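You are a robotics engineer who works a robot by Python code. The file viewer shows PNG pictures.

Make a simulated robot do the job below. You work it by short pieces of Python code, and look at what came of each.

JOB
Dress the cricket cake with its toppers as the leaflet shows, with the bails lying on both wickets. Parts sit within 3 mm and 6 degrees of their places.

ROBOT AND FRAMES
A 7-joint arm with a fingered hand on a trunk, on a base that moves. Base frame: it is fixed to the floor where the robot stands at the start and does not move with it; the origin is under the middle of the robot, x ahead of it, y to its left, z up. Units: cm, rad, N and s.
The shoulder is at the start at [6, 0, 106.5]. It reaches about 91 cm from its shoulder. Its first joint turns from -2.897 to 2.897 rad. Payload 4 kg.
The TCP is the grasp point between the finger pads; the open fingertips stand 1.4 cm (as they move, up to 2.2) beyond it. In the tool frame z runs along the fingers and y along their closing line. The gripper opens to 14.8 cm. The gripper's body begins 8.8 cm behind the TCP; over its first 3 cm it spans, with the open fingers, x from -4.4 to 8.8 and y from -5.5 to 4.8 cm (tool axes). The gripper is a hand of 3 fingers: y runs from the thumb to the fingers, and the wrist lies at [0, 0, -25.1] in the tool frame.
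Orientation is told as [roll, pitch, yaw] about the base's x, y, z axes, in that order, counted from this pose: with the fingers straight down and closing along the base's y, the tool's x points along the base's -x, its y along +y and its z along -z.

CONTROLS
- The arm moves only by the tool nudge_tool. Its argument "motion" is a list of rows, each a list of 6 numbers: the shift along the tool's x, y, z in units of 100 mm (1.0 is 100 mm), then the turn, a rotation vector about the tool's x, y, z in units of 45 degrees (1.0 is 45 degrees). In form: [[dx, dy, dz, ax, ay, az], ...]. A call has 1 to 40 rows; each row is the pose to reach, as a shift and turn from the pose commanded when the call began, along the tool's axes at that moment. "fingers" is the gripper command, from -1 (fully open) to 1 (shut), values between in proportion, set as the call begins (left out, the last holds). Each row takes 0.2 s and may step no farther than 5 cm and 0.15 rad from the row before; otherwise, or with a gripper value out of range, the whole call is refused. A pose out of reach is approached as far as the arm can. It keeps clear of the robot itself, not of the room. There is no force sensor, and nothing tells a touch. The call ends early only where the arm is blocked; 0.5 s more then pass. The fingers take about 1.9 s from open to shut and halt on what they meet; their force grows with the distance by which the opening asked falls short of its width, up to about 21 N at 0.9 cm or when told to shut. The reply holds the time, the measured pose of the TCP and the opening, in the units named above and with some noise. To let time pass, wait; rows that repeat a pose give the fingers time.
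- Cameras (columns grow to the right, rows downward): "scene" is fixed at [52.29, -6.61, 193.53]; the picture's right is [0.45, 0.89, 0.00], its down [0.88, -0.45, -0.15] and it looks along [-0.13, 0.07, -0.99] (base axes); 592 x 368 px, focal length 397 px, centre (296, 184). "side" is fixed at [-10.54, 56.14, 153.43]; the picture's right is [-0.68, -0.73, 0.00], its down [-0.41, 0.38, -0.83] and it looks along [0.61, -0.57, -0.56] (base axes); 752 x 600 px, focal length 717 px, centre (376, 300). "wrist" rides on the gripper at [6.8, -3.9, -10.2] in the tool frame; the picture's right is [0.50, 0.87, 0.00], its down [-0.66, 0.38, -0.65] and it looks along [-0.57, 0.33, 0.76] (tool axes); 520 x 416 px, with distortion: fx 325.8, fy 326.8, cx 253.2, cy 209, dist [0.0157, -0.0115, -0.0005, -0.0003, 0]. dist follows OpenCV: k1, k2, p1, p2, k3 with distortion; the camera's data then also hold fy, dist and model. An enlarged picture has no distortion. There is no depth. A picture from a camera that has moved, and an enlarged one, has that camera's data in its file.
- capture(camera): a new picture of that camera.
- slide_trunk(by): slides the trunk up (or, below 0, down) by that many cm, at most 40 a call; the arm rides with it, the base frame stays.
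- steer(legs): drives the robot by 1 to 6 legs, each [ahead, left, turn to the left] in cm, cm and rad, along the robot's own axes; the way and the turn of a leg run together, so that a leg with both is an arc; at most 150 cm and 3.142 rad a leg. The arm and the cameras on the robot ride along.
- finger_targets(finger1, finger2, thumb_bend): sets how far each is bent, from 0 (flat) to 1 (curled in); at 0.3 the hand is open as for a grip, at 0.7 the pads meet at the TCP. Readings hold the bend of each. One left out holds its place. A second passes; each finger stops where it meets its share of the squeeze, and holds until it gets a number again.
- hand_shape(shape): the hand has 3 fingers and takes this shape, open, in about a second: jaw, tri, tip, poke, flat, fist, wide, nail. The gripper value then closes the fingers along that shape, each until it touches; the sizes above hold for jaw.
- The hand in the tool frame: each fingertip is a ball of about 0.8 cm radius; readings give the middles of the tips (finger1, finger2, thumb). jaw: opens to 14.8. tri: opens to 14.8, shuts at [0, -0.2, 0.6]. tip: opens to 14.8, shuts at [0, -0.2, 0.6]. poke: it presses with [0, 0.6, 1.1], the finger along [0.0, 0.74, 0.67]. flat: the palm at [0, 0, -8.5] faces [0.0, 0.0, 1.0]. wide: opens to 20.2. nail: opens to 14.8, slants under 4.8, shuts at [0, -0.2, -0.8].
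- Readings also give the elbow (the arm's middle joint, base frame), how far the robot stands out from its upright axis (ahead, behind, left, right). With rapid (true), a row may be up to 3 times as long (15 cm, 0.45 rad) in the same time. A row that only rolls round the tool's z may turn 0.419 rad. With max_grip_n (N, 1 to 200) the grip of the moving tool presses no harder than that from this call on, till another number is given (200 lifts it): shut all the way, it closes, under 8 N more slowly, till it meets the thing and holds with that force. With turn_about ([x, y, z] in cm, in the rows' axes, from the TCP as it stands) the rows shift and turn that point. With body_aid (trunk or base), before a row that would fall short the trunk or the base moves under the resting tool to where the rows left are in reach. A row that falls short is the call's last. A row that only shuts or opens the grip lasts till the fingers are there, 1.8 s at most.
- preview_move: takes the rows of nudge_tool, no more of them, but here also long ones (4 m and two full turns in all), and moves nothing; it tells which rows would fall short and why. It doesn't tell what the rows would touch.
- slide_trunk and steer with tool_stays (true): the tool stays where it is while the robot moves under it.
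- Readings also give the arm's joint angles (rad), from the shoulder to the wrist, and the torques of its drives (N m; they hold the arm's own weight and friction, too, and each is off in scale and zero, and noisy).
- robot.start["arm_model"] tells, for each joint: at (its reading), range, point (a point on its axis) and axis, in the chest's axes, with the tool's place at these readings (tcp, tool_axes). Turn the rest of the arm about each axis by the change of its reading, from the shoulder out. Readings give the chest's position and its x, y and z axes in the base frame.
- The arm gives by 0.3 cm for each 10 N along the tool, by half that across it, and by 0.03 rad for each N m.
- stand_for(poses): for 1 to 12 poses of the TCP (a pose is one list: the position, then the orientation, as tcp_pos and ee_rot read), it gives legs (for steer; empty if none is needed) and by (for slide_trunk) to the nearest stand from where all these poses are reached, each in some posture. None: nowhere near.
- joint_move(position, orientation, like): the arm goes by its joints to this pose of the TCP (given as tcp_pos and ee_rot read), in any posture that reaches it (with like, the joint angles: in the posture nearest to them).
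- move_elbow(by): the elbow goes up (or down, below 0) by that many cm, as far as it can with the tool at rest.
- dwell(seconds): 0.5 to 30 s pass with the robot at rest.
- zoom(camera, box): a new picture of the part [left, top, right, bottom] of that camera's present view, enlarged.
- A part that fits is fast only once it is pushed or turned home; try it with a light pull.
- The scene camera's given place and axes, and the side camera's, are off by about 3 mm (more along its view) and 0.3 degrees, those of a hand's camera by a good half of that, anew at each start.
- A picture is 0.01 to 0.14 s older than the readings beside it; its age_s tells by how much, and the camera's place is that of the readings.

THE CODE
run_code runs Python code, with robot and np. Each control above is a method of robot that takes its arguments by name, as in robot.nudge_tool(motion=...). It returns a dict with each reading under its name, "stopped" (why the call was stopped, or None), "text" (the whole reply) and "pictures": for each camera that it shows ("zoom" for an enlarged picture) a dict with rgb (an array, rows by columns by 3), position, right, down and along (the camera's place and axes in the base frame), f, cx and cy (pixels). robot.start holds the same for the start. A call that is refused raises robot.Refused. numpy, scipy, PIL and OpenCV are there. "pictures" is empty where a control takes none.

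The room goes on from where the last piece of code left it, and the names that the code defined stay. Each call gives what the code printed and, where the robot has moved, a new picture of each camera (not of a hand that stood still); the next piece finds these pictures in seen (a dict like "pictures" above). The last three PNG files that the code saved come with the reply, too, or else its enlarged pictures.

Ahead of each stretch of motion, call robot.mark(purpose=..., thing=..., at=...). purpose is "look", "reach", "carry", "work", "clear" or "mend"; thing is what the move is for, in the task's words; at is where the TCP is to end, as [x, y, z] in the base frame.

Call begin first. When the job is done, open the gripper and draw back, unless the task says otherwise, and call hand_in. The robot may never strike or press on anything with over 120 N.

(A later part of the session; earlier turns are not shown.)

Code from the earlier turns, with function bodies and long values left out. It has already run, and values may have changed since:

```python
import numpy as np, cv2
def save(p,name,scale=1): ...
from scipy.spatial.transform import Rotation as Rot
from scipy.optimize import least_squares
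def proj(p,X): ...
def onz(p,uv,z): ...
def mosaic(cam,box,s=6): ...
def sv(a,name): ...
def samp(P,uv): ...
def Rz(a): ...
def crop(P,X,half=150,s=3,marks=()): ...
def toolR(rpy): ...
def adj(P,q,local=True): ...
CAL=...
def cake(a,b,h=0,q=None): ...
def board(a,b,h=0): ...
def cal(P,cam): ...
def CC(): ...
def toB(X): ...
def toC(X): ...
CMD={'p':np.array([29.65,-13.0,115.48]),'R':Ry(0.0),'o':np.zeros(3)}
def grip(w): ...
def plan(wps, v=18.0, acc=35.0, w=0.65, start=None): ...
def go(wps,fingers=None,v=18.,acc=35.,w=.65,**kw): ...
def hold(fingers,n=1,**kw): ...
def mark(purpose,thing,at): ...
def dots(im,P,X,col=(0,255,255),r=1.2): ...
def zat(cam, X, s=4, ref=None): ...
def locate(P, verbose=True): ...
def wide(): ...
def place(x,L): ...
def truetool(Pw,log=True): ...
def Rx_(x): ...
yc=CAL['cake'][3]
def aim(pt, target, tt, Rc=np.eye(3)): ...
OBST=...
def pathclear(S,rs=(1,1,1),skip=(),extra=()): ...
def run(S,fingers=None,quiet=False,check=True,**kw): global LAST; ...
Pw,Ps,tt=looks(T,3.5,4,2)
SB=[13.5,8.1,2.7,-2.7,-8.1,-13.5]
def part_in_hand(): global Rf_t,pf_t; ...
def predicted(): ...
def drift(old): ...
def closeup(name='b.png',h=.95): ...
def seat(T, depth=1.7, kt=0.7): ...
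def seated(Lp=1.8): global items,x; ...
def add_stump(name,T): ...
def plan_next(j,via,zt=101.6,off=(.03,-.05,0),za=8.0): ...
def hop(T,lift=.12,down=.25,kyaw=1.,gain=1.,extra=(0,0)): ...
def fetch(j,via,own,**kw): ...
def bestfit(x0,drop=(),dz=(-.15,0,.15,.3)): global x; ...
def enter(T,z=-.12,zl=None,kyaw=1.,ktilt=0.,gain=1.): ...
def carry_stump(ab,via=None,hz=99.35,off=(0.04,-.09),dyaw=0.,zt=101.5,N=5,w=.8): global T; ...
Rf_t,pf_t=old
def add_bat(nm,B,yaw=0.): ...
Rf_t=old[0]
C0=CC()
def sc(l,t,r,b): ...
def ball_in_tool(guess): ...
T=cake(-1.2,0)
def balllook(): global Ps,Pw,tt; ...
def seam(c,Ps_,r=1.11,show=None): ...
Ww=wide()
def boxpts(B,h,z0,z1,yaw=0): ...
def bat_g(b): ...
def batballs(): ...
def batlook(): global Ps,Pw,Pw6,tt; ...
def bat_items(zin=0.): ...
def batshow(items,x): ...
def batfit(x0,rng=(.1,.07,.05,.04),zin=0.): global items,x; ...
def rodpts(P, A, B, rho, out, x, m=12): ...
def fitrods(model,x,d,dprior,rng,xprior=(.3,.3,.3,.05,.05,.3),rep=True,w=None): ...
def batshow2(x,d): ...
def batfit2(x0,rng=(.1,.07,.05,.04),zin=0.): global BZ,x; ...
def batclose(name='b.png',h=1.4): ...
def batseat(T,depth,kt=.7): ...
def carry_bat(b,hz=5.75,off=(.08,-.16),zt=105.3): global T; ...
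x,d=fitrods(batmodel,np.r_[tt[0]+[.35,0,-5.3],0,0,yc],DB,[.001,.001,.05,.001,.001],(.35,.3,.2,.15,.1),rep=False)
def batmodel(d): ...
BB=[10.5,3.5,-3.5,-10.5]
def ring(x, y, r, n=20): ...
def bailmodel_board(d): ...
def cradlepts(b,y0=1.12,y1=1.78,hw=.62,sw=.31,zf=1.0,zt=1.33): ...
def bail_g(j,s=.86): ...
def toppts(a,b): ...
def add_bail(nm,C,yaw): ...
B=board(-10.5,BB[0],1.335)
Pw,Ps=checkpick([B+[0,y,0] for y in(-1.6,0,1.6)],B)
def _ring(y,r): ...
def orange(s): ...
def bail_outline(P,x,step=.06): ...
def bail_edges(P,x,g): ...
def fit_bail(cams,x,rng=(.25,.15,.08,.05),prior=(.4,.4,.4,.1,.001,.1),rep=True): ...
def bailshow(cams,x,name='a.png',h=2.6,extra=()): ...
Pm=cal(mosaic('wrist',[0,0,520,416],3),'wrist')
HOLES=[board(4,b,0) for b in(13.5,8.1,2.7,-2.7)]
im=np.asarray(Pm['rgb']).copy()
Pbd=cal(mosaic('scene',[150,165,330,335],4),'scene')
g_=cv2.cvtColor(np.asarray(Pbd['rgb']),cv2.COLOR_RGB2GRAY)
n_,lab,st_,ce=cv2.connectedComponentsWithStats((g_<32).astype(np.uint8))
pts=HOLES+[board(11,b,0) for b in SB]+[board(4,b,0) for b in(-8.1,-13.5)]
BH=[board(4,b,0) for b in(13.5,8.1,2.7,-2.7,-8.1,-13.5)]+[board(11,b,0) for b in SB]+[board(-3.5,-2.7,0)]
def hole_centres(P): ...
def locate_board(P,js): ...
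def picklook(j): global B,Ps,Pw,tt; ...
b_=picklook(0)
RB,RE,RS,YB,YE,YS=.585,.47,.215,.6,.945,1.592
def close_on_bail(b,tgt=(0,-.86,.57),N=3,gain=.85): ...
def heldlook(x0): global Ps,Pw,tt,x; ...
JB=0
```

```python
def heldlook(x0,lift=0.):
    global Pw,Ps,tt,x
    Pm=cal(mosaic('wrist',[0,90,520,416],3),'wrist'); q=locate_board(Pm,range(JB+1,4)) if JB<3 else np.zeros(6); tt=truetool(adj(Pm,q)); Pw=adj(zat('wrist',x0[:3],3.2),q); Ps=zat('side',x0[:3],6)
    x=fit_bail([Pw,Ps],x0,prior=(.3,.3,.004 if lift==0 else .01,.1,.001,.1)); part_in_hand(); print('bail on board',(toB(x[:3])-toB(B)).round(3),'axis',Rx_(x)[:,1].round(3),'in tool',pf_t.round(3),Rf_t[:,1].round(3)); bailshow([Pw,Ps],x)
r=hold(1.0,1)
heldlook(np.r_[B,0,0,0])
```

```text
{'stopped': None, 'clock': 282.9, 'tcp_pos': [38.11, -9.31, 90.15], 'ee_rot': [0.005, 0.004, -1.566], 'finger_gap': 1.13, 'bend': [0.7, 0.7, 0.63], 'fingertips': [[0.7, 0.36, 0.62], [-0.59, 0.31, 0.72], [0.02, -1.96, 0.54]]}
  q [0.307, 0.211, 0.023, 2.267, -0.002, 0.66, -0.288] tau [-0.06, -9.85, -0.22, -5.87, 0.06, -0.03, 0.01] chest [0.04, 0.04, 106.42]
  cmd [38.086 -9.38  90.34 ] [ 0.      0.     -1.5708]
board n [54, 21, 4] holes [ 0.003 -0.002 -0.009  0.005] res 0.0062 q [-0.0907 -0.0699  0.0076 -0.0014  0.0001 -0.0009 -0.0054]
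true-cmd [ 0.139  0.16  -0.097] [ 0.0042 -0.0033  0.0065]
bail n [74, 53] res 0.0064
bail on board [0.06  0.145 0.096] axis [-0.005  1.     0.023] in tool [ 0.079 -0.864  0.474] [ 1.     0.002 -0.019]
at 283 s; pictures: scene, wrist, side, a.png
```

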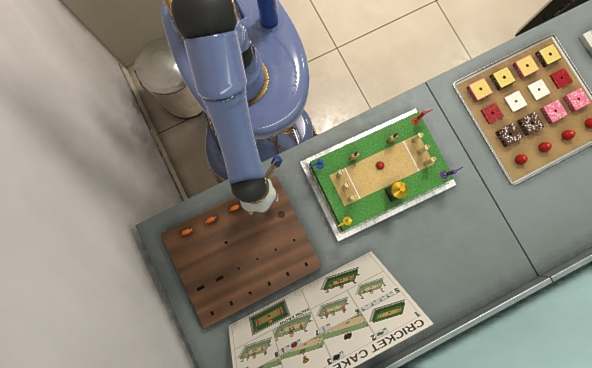

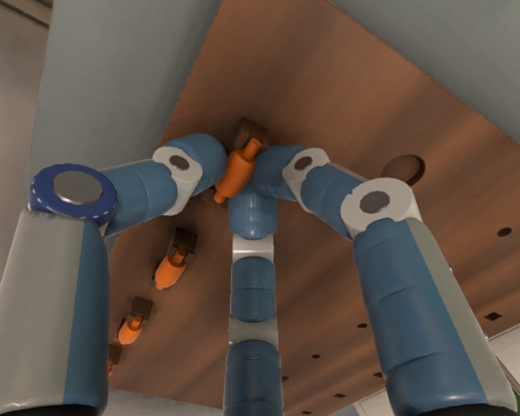

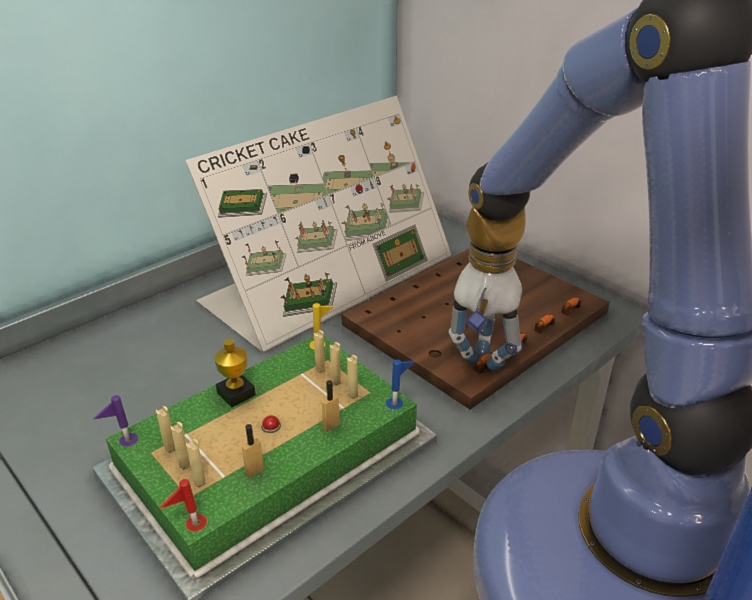

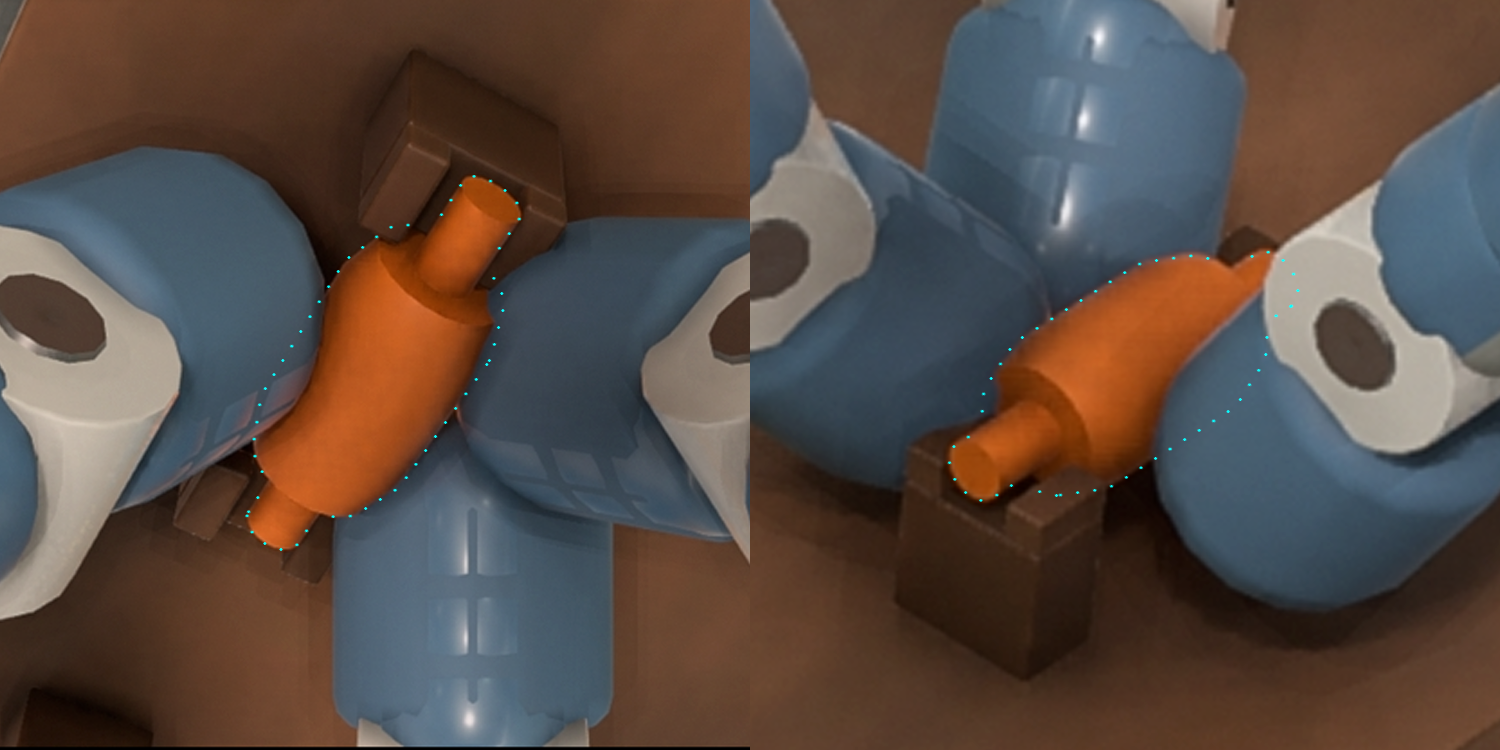

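```python
old=(Rf_t.copy(),pf_t.copy()); Pw_old=Pw; tt_old=tt
mark('carry','bail',cake(1.7,11-.86,6.5)); r=go([dict(p=CMD['p']+[0,0,.8])],v=2,acc=6)
x0=x.copy(); x0[2]+=.8
heldlook(x0,1); drift(old)
def handview(P,tt_,c=(0,-.86,.5),h=2.2):
    X=tt_[0]+tt_[1]@np.array(c); hf=h*P['f']/np.linalg.norm(X-P['position']); return cv2.resize(crop(P,X,hf,300/hf),(600,600))
sv(np.hstack([handview(Pw_old,tt_old),handview(Pw,tt)])*1.2,'b.png')
```

```text
{'stopped': None, 'clock': 284.0, 'tcp_pos': [38.12, -9.36, 91.1], 'ee_rot': [0.005, 0.004, -1.566], 'finger_gap': 1.03, 'bend': [0.7, 0.7, 0.64], 'fingertips': [[0.7, 0.3, 0.57], [-0.48, 0.33, 0.7], [0.02, -1.96, 0.54]]}
  q [0.307, 0.192, 0.023, 2.26, -0.002, 0.686, -0.29] tau [-0.08, -9.79, -0.22, -6.48, 0.04, 0.06, 0.03] chest [0.04, 0.04, 106.42]
  cmd [38.086 -9.38  91.14 ] [ 0.      0.     -1.5708]
board n [62, 22, 5] holes [ 0.003  0.007  0.004 -0.005 -0.011 -0.    -0.003  0.005] res 0.0067 q [-0.0505 -0.0276  0.1093  0.0005  0.0009  0.0013 -0.0055]
true-cmd [ 0.13   0.153 -0.102] [ 0.0039 -0.0037  0.0068]
bail n [77, 60] res 0.0056
bail on board [0.035 0.155 0.845] axis [-0.018  0.999  0.037] in tool [ 0.097 -0.881  0.52 ] [ 0.999 -0.012 -0.033]
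in-hand drift: tip [ 0.018 -0.017  0.045] rot [ 0.0006  0.0146 -0.0131] axis [-0.033  0.004 -0.999] gap 1.03 [[0.7, 0.3, 0.57], [-0.48, 0.33, 0.7], [0.02, -1.96, 0.54]] 284.0
at 284 s; pictures: scene, wrist, side, a.png, b.png
```

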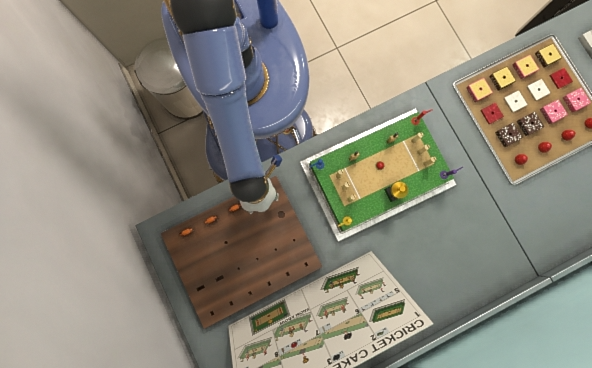

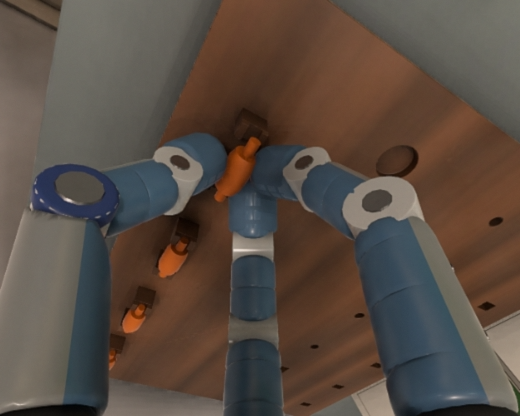

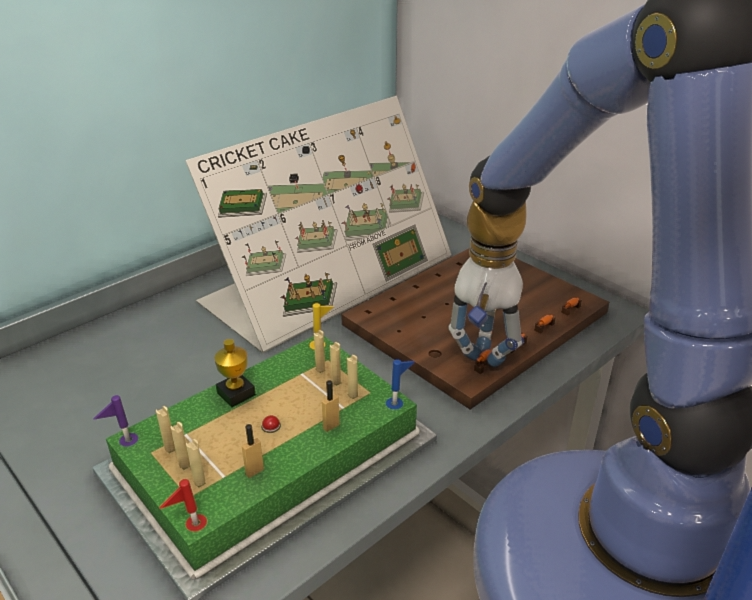

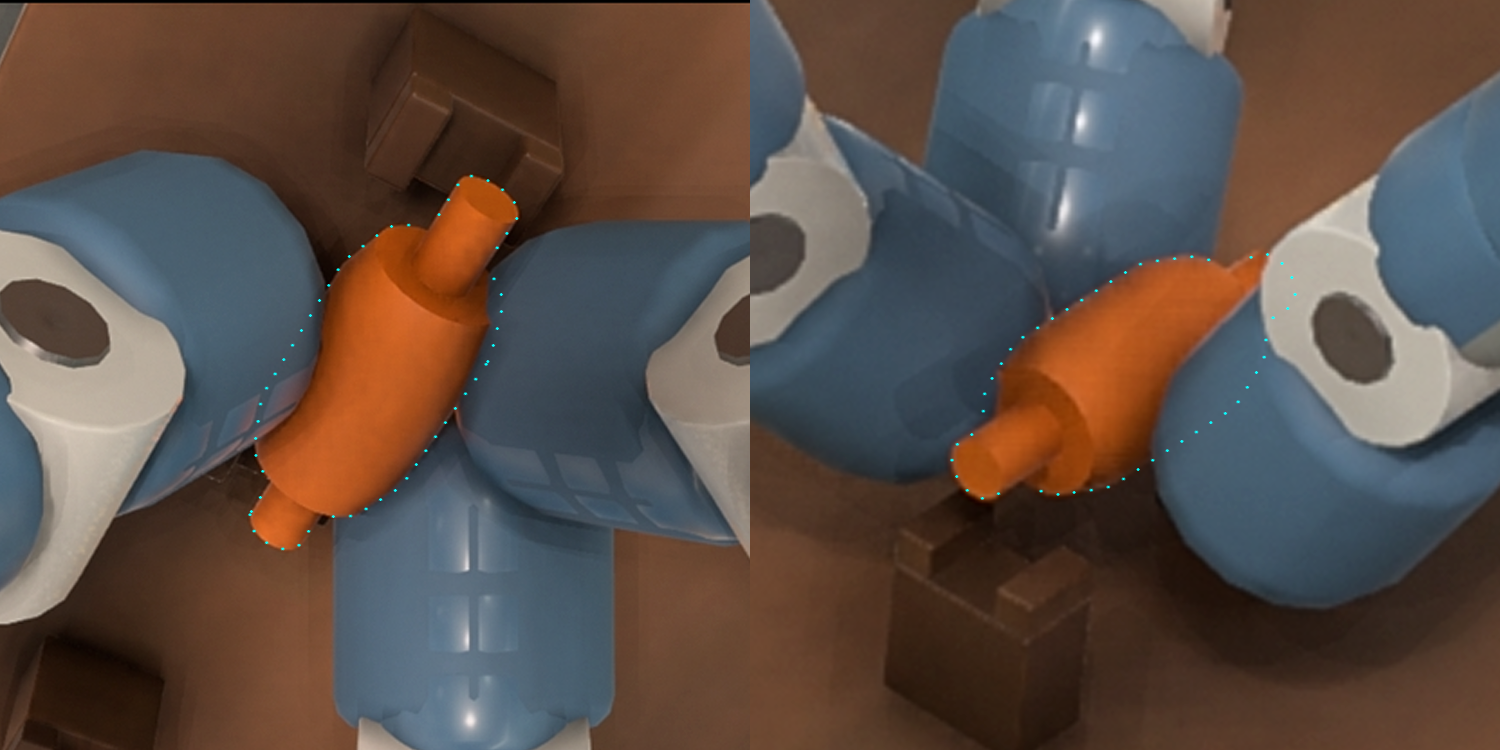

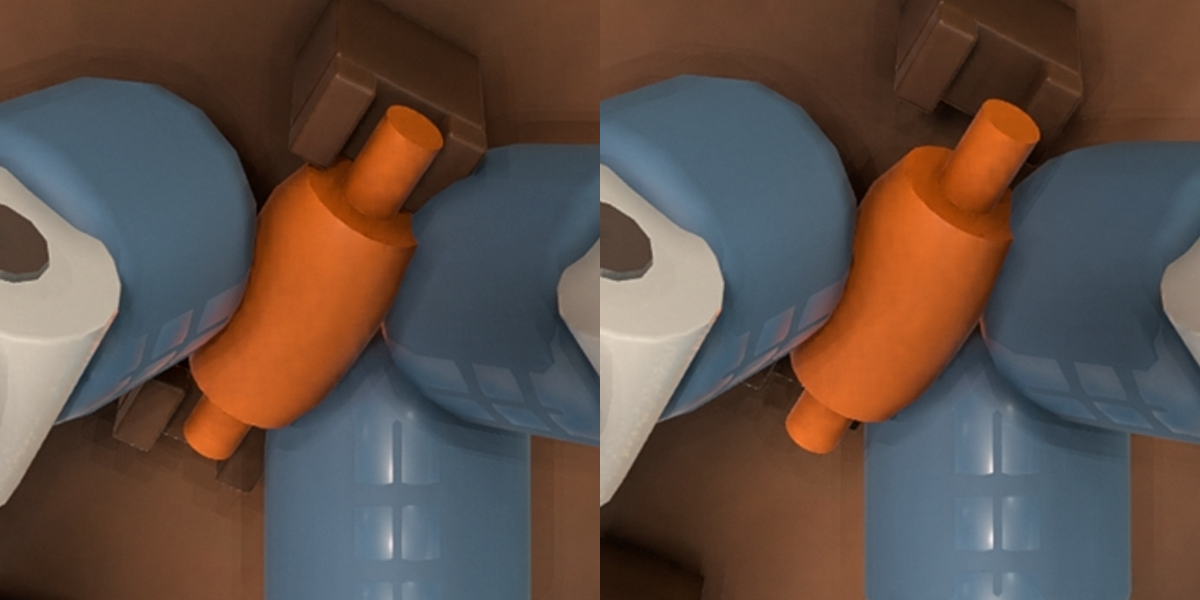

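```python
OBST.pop('bl0')
ZB=5.90
def carry_bail(a,b,h=.95,off=(.05,-.13),zt=102.3):
    global T
    T=cake(a,b,ZB); ax=Rf_t[:,1]; yaw=-np.pi+yc+np.arctan2(ax[1],ax[0]); R=toolR(np.array([0,0,yaw])); print('axis at target',(Rz(-yc)@R@ax).round(3))
    e=T+[off[0],off[1],h]-R@pf_t; p=CMD['p']
    wps=[dict(p=[p[0],p[1]+.5,zt-1],yaw=CMD['o'][2]-.25,v=14,r=5),dict(p=[e[0]-.2*(e[0]-p[0]),min(e[1]-8,3),zt],yaw=CMD['o'][2]-(.7 if b>0 else 1.1),r=8),dict(p=[e[0],e[1],zt],yaw=yaw,r=2),dict(p=e+[0,0,.3],v=5),dict(p=e,v=1.2)]
    S=plan(wps,v=18,acc=25,w=.6); pc=pathclear(S,(.8,.8,2.0),extra=[('bail',tuple(pf_t+s*ax),r_) for s,r_ in((-1.5,.22),(-.6,.6),(.6,.6),(1.5,.22))],skip=('table','cake','cr%d'%JB)); print(len(S),pc)
    own=('s0','s1','s2','wb0') if b>0 else ('s3','s4','s5','wb2'); assert all(v[0]>(0 if k in own and v[2]>len(S)-4 else 1.) for k,v in pc.items())
    mark('carry','bail',e-[0,0,h]); return run(S)
r=carry_bail(1.7,11)
def wicketlook():
    global Pw,Ps,tt,Ww
    Ww=wide(); q,M=locate(Ww); Ww=adj(Ww,q); tt=truetool(Ww); Pw=adj(zat('wrist',T+[0,0,.4],2.8),q); Ps=zat('side',T+[0,0,.2],6)
def toppts(a,b): return np.array([cake(a+sx*.55,b+sy*.28,5.68) for sx in(1,-1) for sy in(1,-1)]+[cake(a+sx*.45,b+sy*.42,6.12) for sx in(1,-1) for sy in(1,-1)])
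def bailfit(rng=(.25,.15,.08,.05)):
    global x
    x=fit_bail([Pw,Ps],predicted(),rng); part_in_hand(); ax=Rz(-yc)@Rx_(x)[:,1]; ax*=np.sign(ax[0]); e=toC(x[:3])-toC(T); print('bail error',e.round(3),'axis',ax.round(4))
    a,b=toC(T)[:2]; bailshow([Pw,Ps],x,h=3,extra=[toppts(a+s*1.7,b) for s in(1,-1)]); return e
old=(Rf_t.copy(),pf_t.copy()); wicketlook(); e=bailfit(); drift(old)
```

```text
axis at target [0.999 0.    0.033]
21 {'cr1': (2.93, 'f21', 0.0), 's4': (2.5, 'th0', 10.5), 's3': (2.72, 'f10', 11.0), 'trophy': (2.51, 'f11', 14.0), 's0': (0.2, 'bail', 21.0), 's1': (0.23, 'bail', 21.0), 's2': (2.57, 'f20.75', 21.0)}
{'stopped': None, 'clock': 288.5, 'tcp_pos': [48.05, 32.27, 99.52], 'ee_rot': [-0.004, -0.005, 3.105], 'finger_gap': 1.03, 'bend': [0.7, 0.7, 0.64], 'fingertips': [[0.7, 0.3, 0.57], [-0.48, 0.33, 0.7], [0.02, -1.96, 0.54]]}
  q [-0.534, 0.581, 0.182, 1.361, -0.099, 1.206, 2.33] tau [-0.11, -16.95, 0.57, -7.74, 0.03, -0.18, 0.0] chest [0.05, 0.06, 106.49]
  cmd [47.942 32.203 99.556] [ 0.      0.     -3.1823]
locate n 219 med err 0.0071 q [-0.0225  0.0002 -0.1034  0.0005 -0.0005 -0.0015]
true-cmd [ 0.094  0.115 -0.037] [0.0051 0.0028 0.0035]
bail n [73, 70] res 0.0057
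bail error [ 0.176 -0.024  0.933] axis [0.9998 0.0004 0.0213]
in-hand drift: tip [ 0.037  0.015 -0.017] rot [-0.0001 -0.0091  0.003 ] axis [-0.024  0.004 -1.   ] gap 1.03 [[0.7, 0.3, 0.57], [-0.48, 0.33, 0.7], [0.02, -1.96, 0.54]] 288.5
at 289 s; pictures: scene, wrist, side, a.png
```

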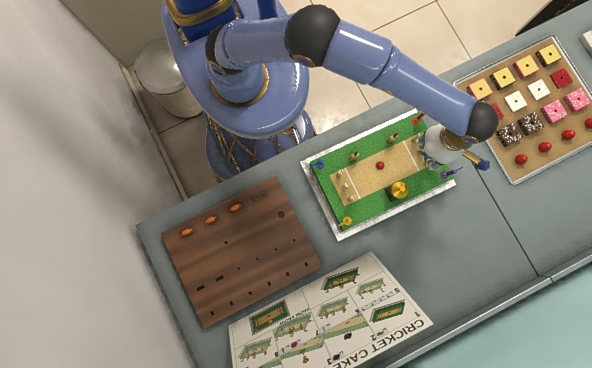

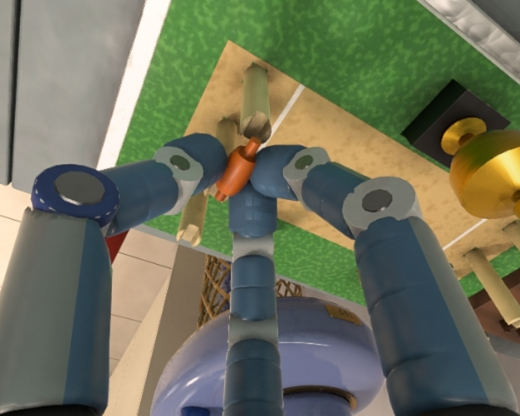

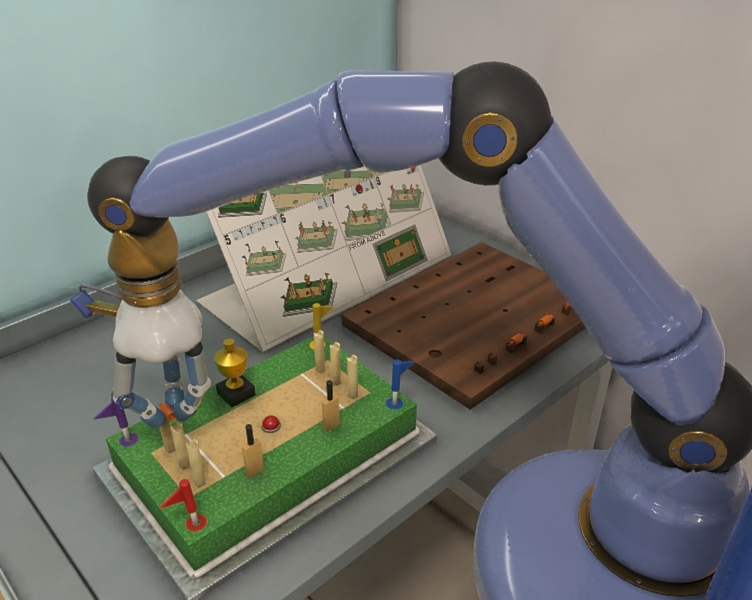

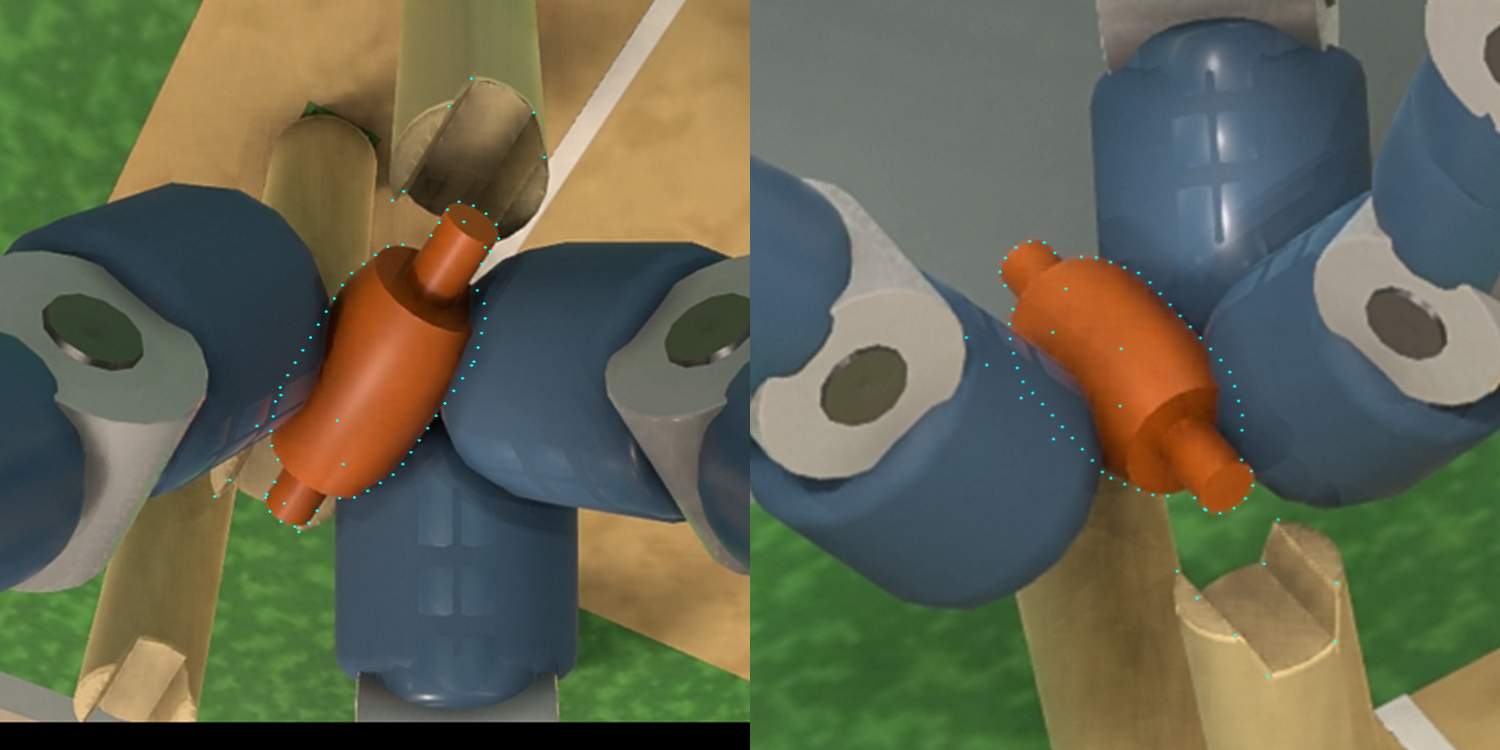

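```python
def lower_bail(h=.05,kr=1.,da=0.):
    ax=Rx_(x)[:,1]; ex=Rz(yc)[:,0]; ax=ax*np.sign(ax@ex); rv=np.cross(ax,ex); Rc=Rot.from_rotvec(kr*rv*(np.abs(rv)>.025)).as_matrix(); p1,o1=aim(x[:3],T+[0,0,h]+da*ex,tt,Rc); p=CMD['p']; o=CMD['o']
    S=np.array([np.r_[p+(p1-p)*[a,a,b],o+(o1-o)*a] for a,b in((.45,.1),(.9,.3),(1,.55),(1,.78),(1,.93),(1,1))]); mark('carry','bail',p1); return run(S,quiet=True)
old=(Rf_t.copy(),pf_t.copy()); r=lower_bail(.05)
wicketlook(); e=bailfit(); drift(old)
```

```text
locate n 207 med err 0.007 q [-0.0887 -0.0221 -0.0175 -0.0029  0.0005 -0.0009]
true-cmd [ 0.036  0.12  -0.016] [0.0056 0.0025 0.0038]
bail n [66, 64] res 0.0059
bail error [-0.058  0.006  0.064] axis [ 0.9998 -0.0004  0.0203]
in-hand drift: tip [-0.    -0.002  0.007] rot [-0.     -0.0012  0.0011] axis [-0.023  0.004 -1.   ] gap 1.03 [[0.7, 0.3, 0.57], [-0.48, 0.33, 0.7], [0.02, -1.96, 0.54]] 290.1
at 290 s; pictures: scene, wrist, side, a.png
```

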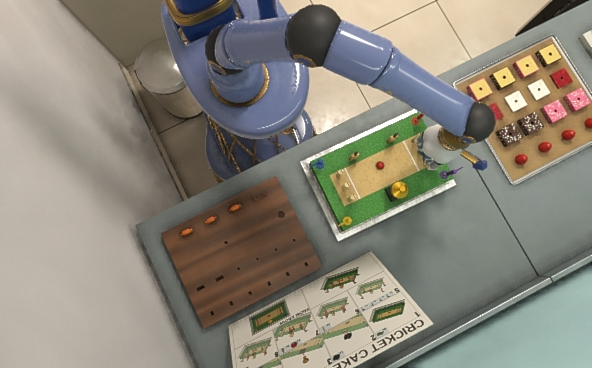

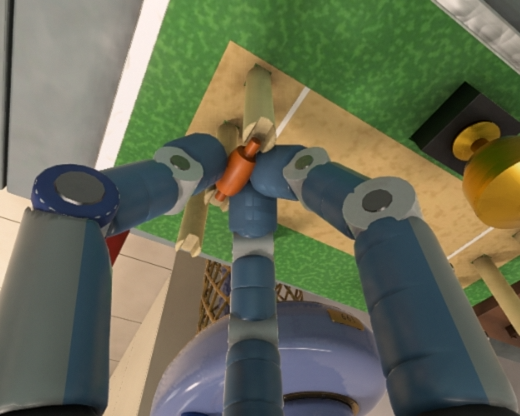

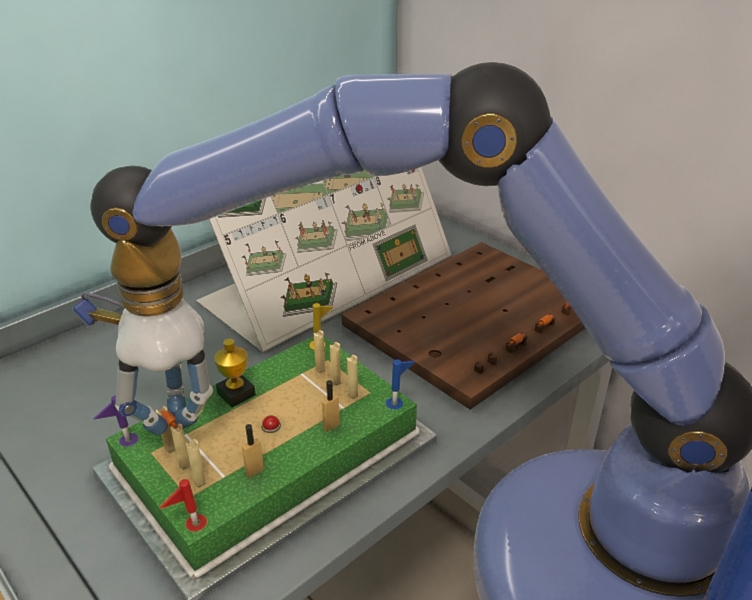

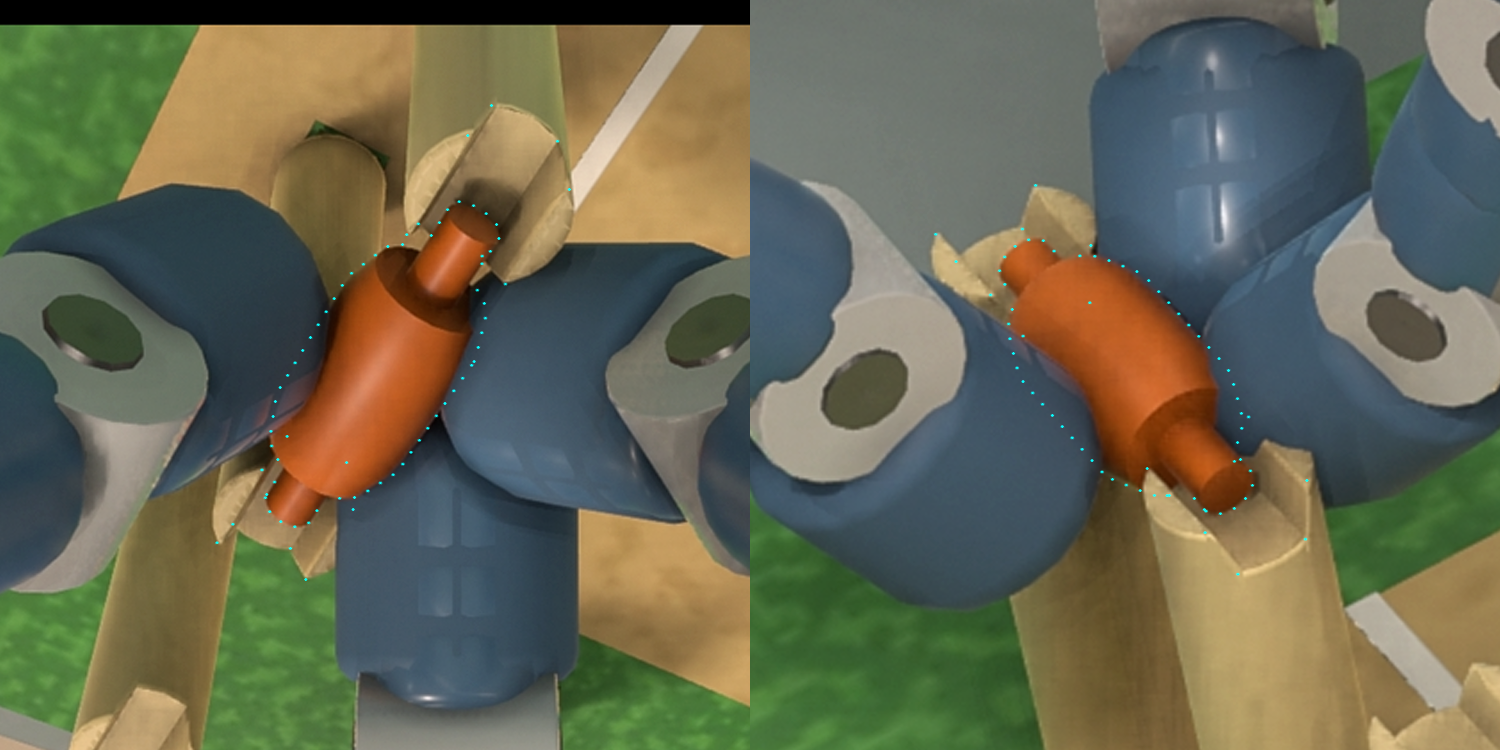

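```python
mark('clear','bail',CMD['p']+[0,0,3.5]); r=hold(grip(4.2),1)
def placedfit():
    global x
    x=fit_bail([Pw,Ps],np.r_[T,0,0,yc-np.pi/2]); ax=Rz(-yc)@Rx_(x)[:,1]; ax*=np.sign(ax[0]); e=toC(x[:3])-toC(T); print('bail error',e.round(3),'axis',ax.round(4))
    a,b=toC(T)[:2]; bailshow([Pw,Ps],x,h=3,extra=[toppts(a+s*1.7,b) for s in(1,-1)]); return e
wicketlook(); e=placedfit()
```

```text
{'stopped': None, 'clock': 291.7, 'tcp_pos': [47.86, 32.22, 98.67], 'ee_rot': [-0.004, -0.005, 3.105], 'finger_gap': 4.12, 'bend': [0.59, 0.59, 0.59], 'fingertips': [[2.56, 1.47, 0.56], [-2.47, 1.42, 0.64], [0.04, -2.98, 0.55]]}
  q [-0.538, 0.585, 0.18, 1.386, -0.101, 1.18, 2.334] tau [-0.08, -16.99, 0.67, -8.24, 0.06, -0.09, 0.0] chest [0.05, 0.06, 106.49]
  cmd [47.767 32.231 98.673] [ 0.      0.     -3.1823]
locate n 221 med err 0.0084 q [-0.0914 -0.0427  0.0033 -0.0032  0.0005 -0.0006]
true-cmd [ 0.034  0.13  -0.052] [0.0052 0.0028 0.0036]
bail n [97, 87] res 0.0059
bail error [-0.069 -0.026  0.004] axis [ 1.     -0.0019 -0.0063]
at 292 s; pictures: scene, wrist, side, a.png
```

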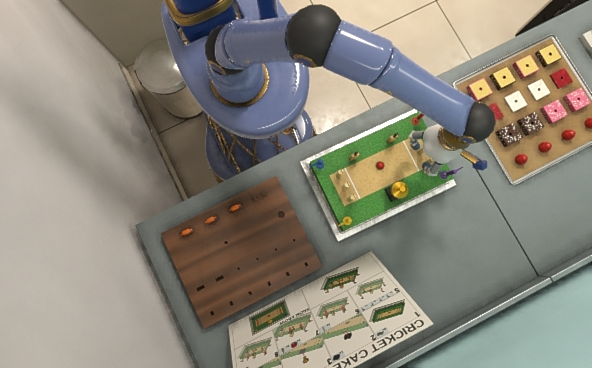

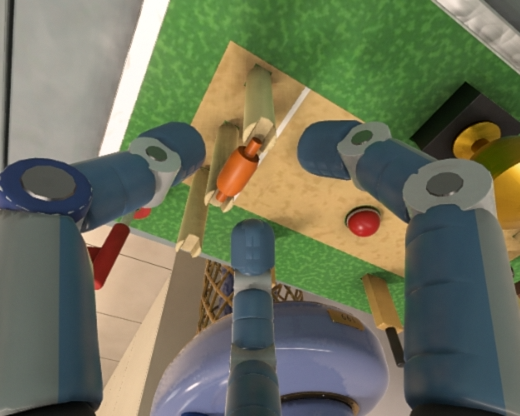

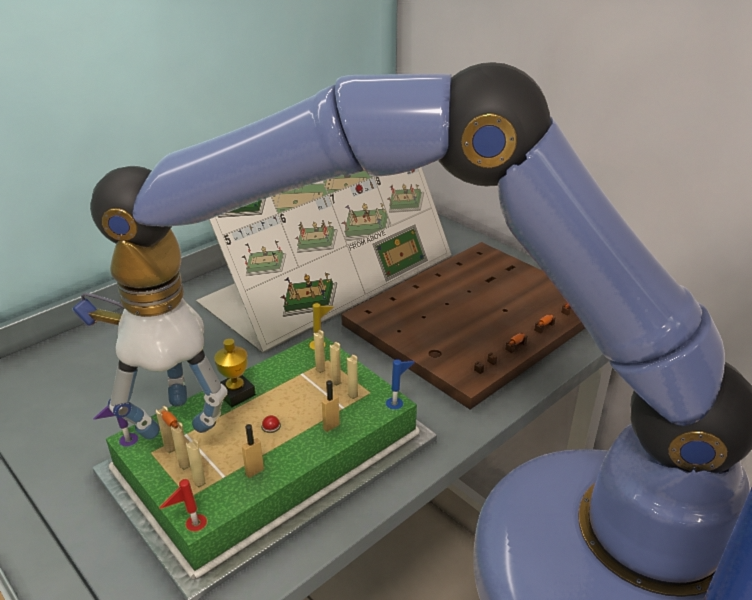

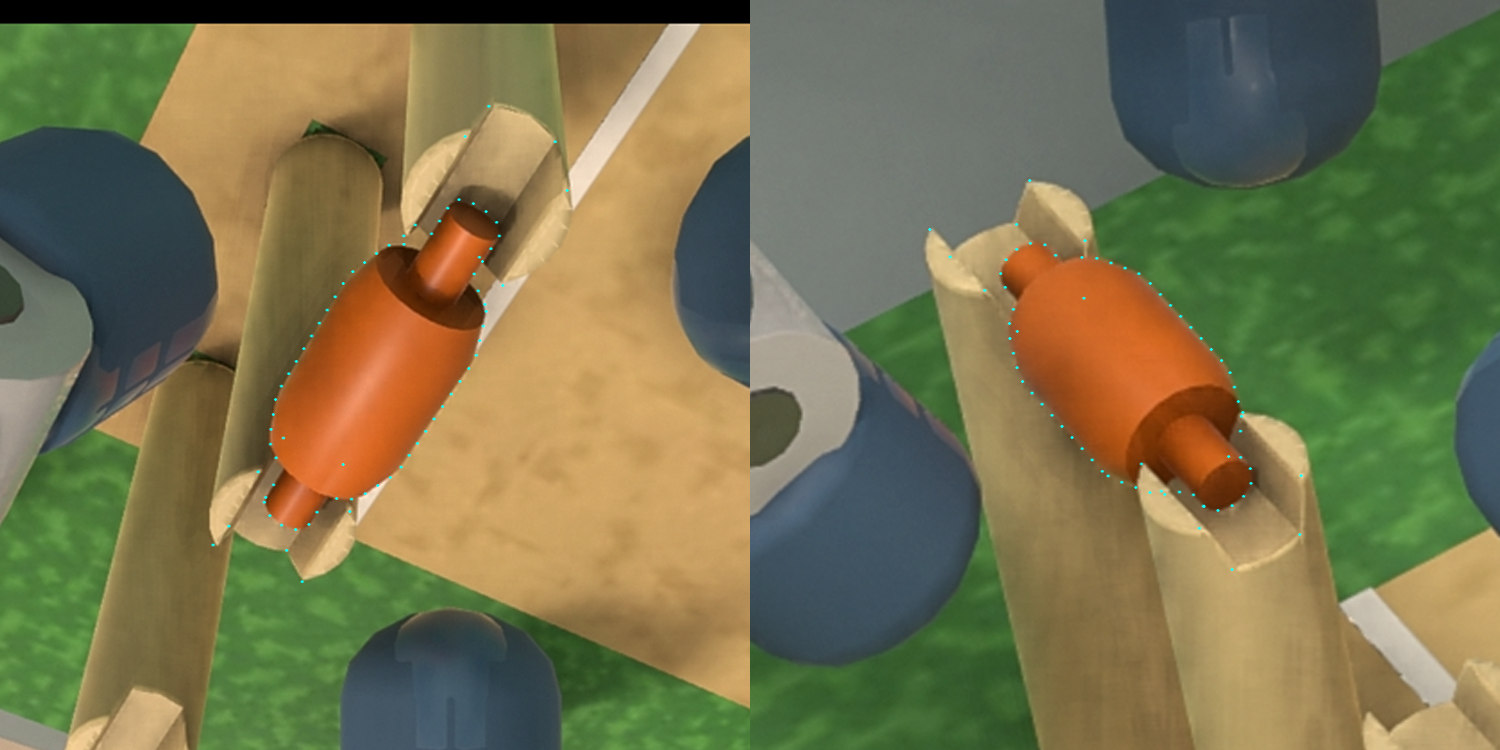

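```python
add_bail('wb0',x[:3].copy(),yc+np.pi/2)
def fetch_bail(j,own,off=(-.11,-.11,.08)):
    global JB
    JB=j; g=bail_g(j)+off; p=CMD['p']; y0=CMD['o'][2]
    S=plan([dict(p=[p[0],p[1],102.3],o=[0,0,y0],v=8,r=1.0),dict(p=[p[0]*.35+g[0]*.65,min(p[1]-10,2),102.3],o=[0,0,y0+(1.1 if p[1]>20 else .6)],r=8),dict(p=g+[0,0,6],o=[0,0,-np.pi/2],r=3.5),dict(p=g+[0,0,.4],v=7),dict(p=g,v=1.5)],v=20)
    pc=pathclear(S,(2.85,)*3,skip=('table','cake')); print(len(S),pc); assert all(v[0]>(.4 if k in(own,'bl%d'%j) else .7) for k,v in pc.items())
    mark('reach','bail',g); return run(S)
r=fetch_bail(1,'wb0'); b_=picklook(1)
Pc=zat('side',cake(0,11,4.5),6); save(Pc,'b.png')
```

```text
22 {'s0': (1.07, 'f10', 0.0), 's1': (0.98, 'th0', 0.0), 's2': (1.71, 'f20.5', 0.0), 'cb0': (2.69, 'f21.25', 0.0), 'wb0': (0.49, 'th0', 0.0), 'trophy': (2.34, 'f10.75', 5.5), 's5': (2.53, 'f20', 8.5), 'cb1': (2.6, 'th0', 8.5), 's4': (2.51, 'f10', 9.5), 'blue': (2.58, 'th0', 11.5), 'bl1': (0.7, 'th0', 20.5), 'cr1': (0.91, 'f10', 21.5), 'cr2': (1.97, 'f20.5', 22.0), 'cr0': (2.13, 'f10.5', 22.0), 'bl2': (2.25, 'f20.5', 22.0)}
{'stopped': None, 'clock': 296.4, 'tcp_pos': [38.12, -16.39, 90.42], 'ee_rot': [0.001, 0.004, -1.575], 'finger_gap': 4.12, 'bend': [0.59, 0.59, 0.59], 'fingertips': [[2.56, 1.47, 0.56], [-2.47, 1.42, 0.64], [0.04, -2.98, 0.55]]}
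  q [0.391, 0.276, -0.094, 2.173, 0.045, 0.696, -0.51] tau [-0.21, -11.33, -0.44, -6.33, 0.04, -0.06, 0.03] chest [0.05, 0.04, 106.49]
  cmd [ 38.073 -16.399  90.343] [ 0.      0.     -1.5708]
board n [97, 35, 16] holes [-0.006  0.009  0.012  0.003 -0.011 -0.002] res 0.0057 q [-0.0546  0.0284  0.0186 -0.0008  0.0007 -0.0004 -0.0018]
true-cmd [ 0.155  0.149 -0.065] [ 0.0049  0.0008 -0.0049]
bail in tool [-0.048 -0.913  0.608] axis [ 1.    -0.005  0.005]
at 296 s; pictures: scene, wrist, side, a.png, b.png
```

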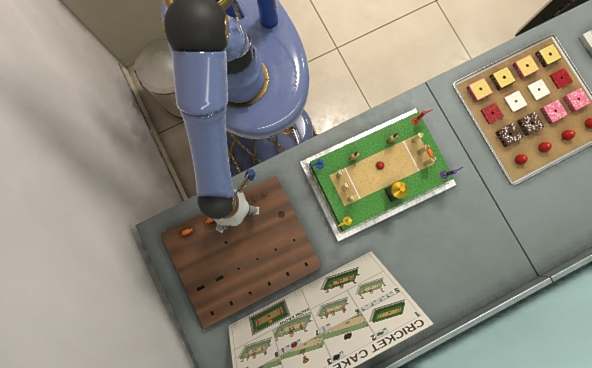

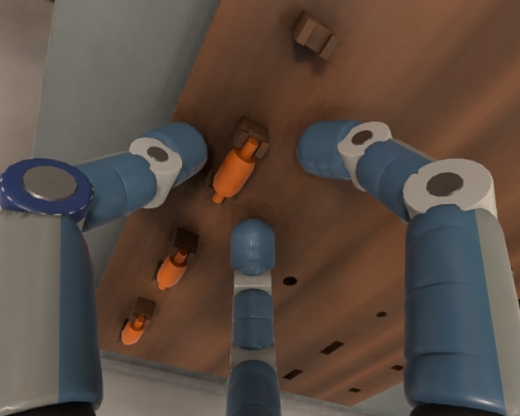

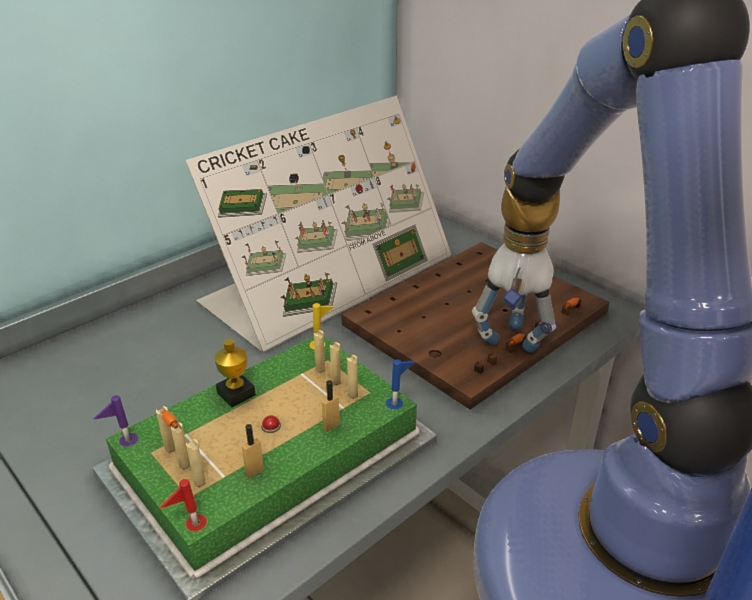

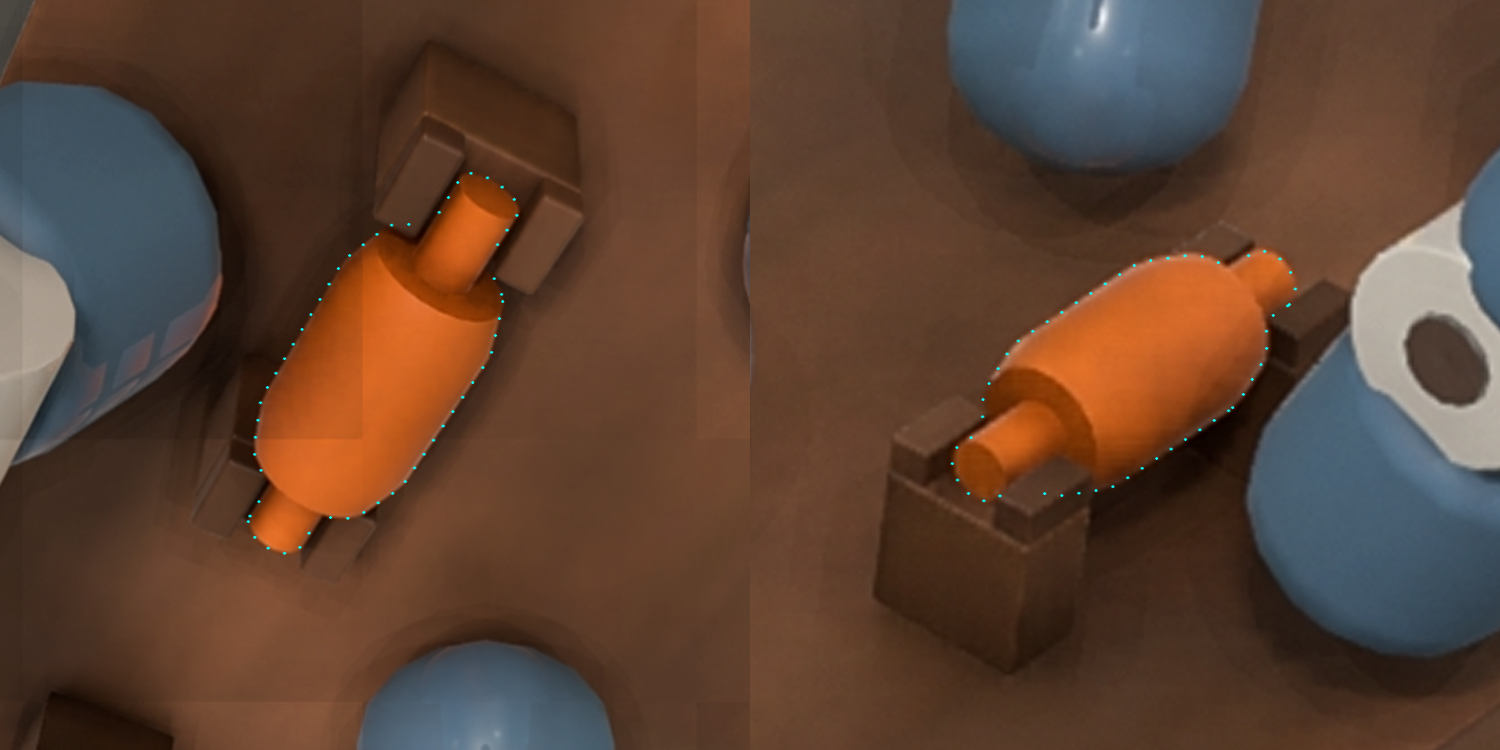

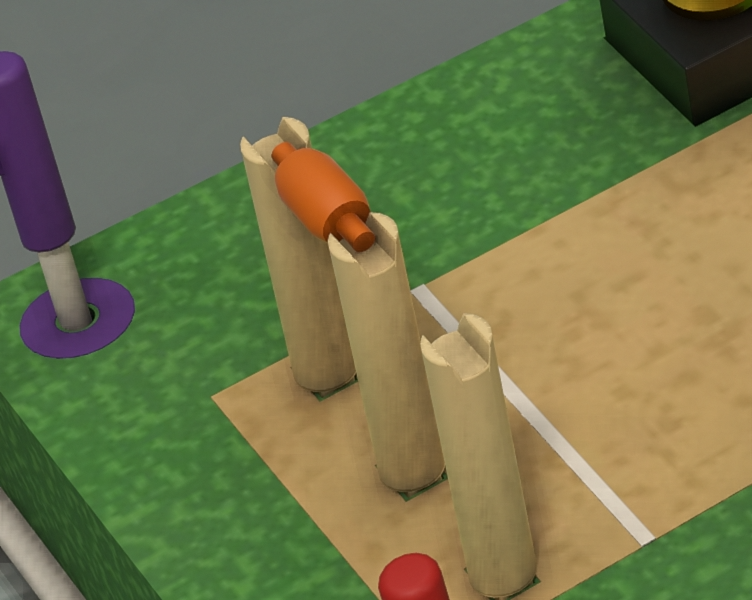

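```python
mark('reach','bail',CMD['p']); r=hold(1.0,1,max_grip_n=3)
if max(np.hypot(*r['fingertips'][i][:2]) for i in(0,1))>1.0: r=hold(1.0,1)
heldlook(np.r_[B+[.06,.05,.05],0,0,0],1)
```

```text
{'stopped': None, 'clock': 298.3, 'tcp_pos': [38.13, -16.38, 90.42], 'ee_rot': [-0.001, 0.003, -1.568], 'finger_gap': 1.1, 'bend': [0.7, 0.7, 0.63], 'fingertips': [[0.7, 0.35, 0.62], [-0.72, 0.44, 0.68], [-0.07, -2.12, 0.58]]}
  q [0.391, 0.276, -0.093, 2.173, 0.045, 0.695, -0.517] tau [-0.04, -10.83, -0.45, -6.09, 0.05, -0.01, 0.04] chest [0.05, 0.04, 106.49]
  cmd [ 38.073 -16.399  90.343] [ 0.      0.     -1.5708]
board n [44, 13] holes [ 0.013  0.004 -0.011  0.002] res 0.0072 q [ 0.0001 -0.0561 -0.029  -0.0006  0.0007  0.0008 -0.0052]
true-cmd [ 0.171  0.144 -0.062] [0.0051 0.0002 0.0038]
bail n [82, 48] res 0.0065
bail on board [ 0.034 -0.117 -0.   ] axis [-0.003  1.     0.009] in tool [-0.152 -0.895  0.61 ] [ 1.     0.001 -0.004]
at 298 s; pictures: scene, wrist, side, a.png
```

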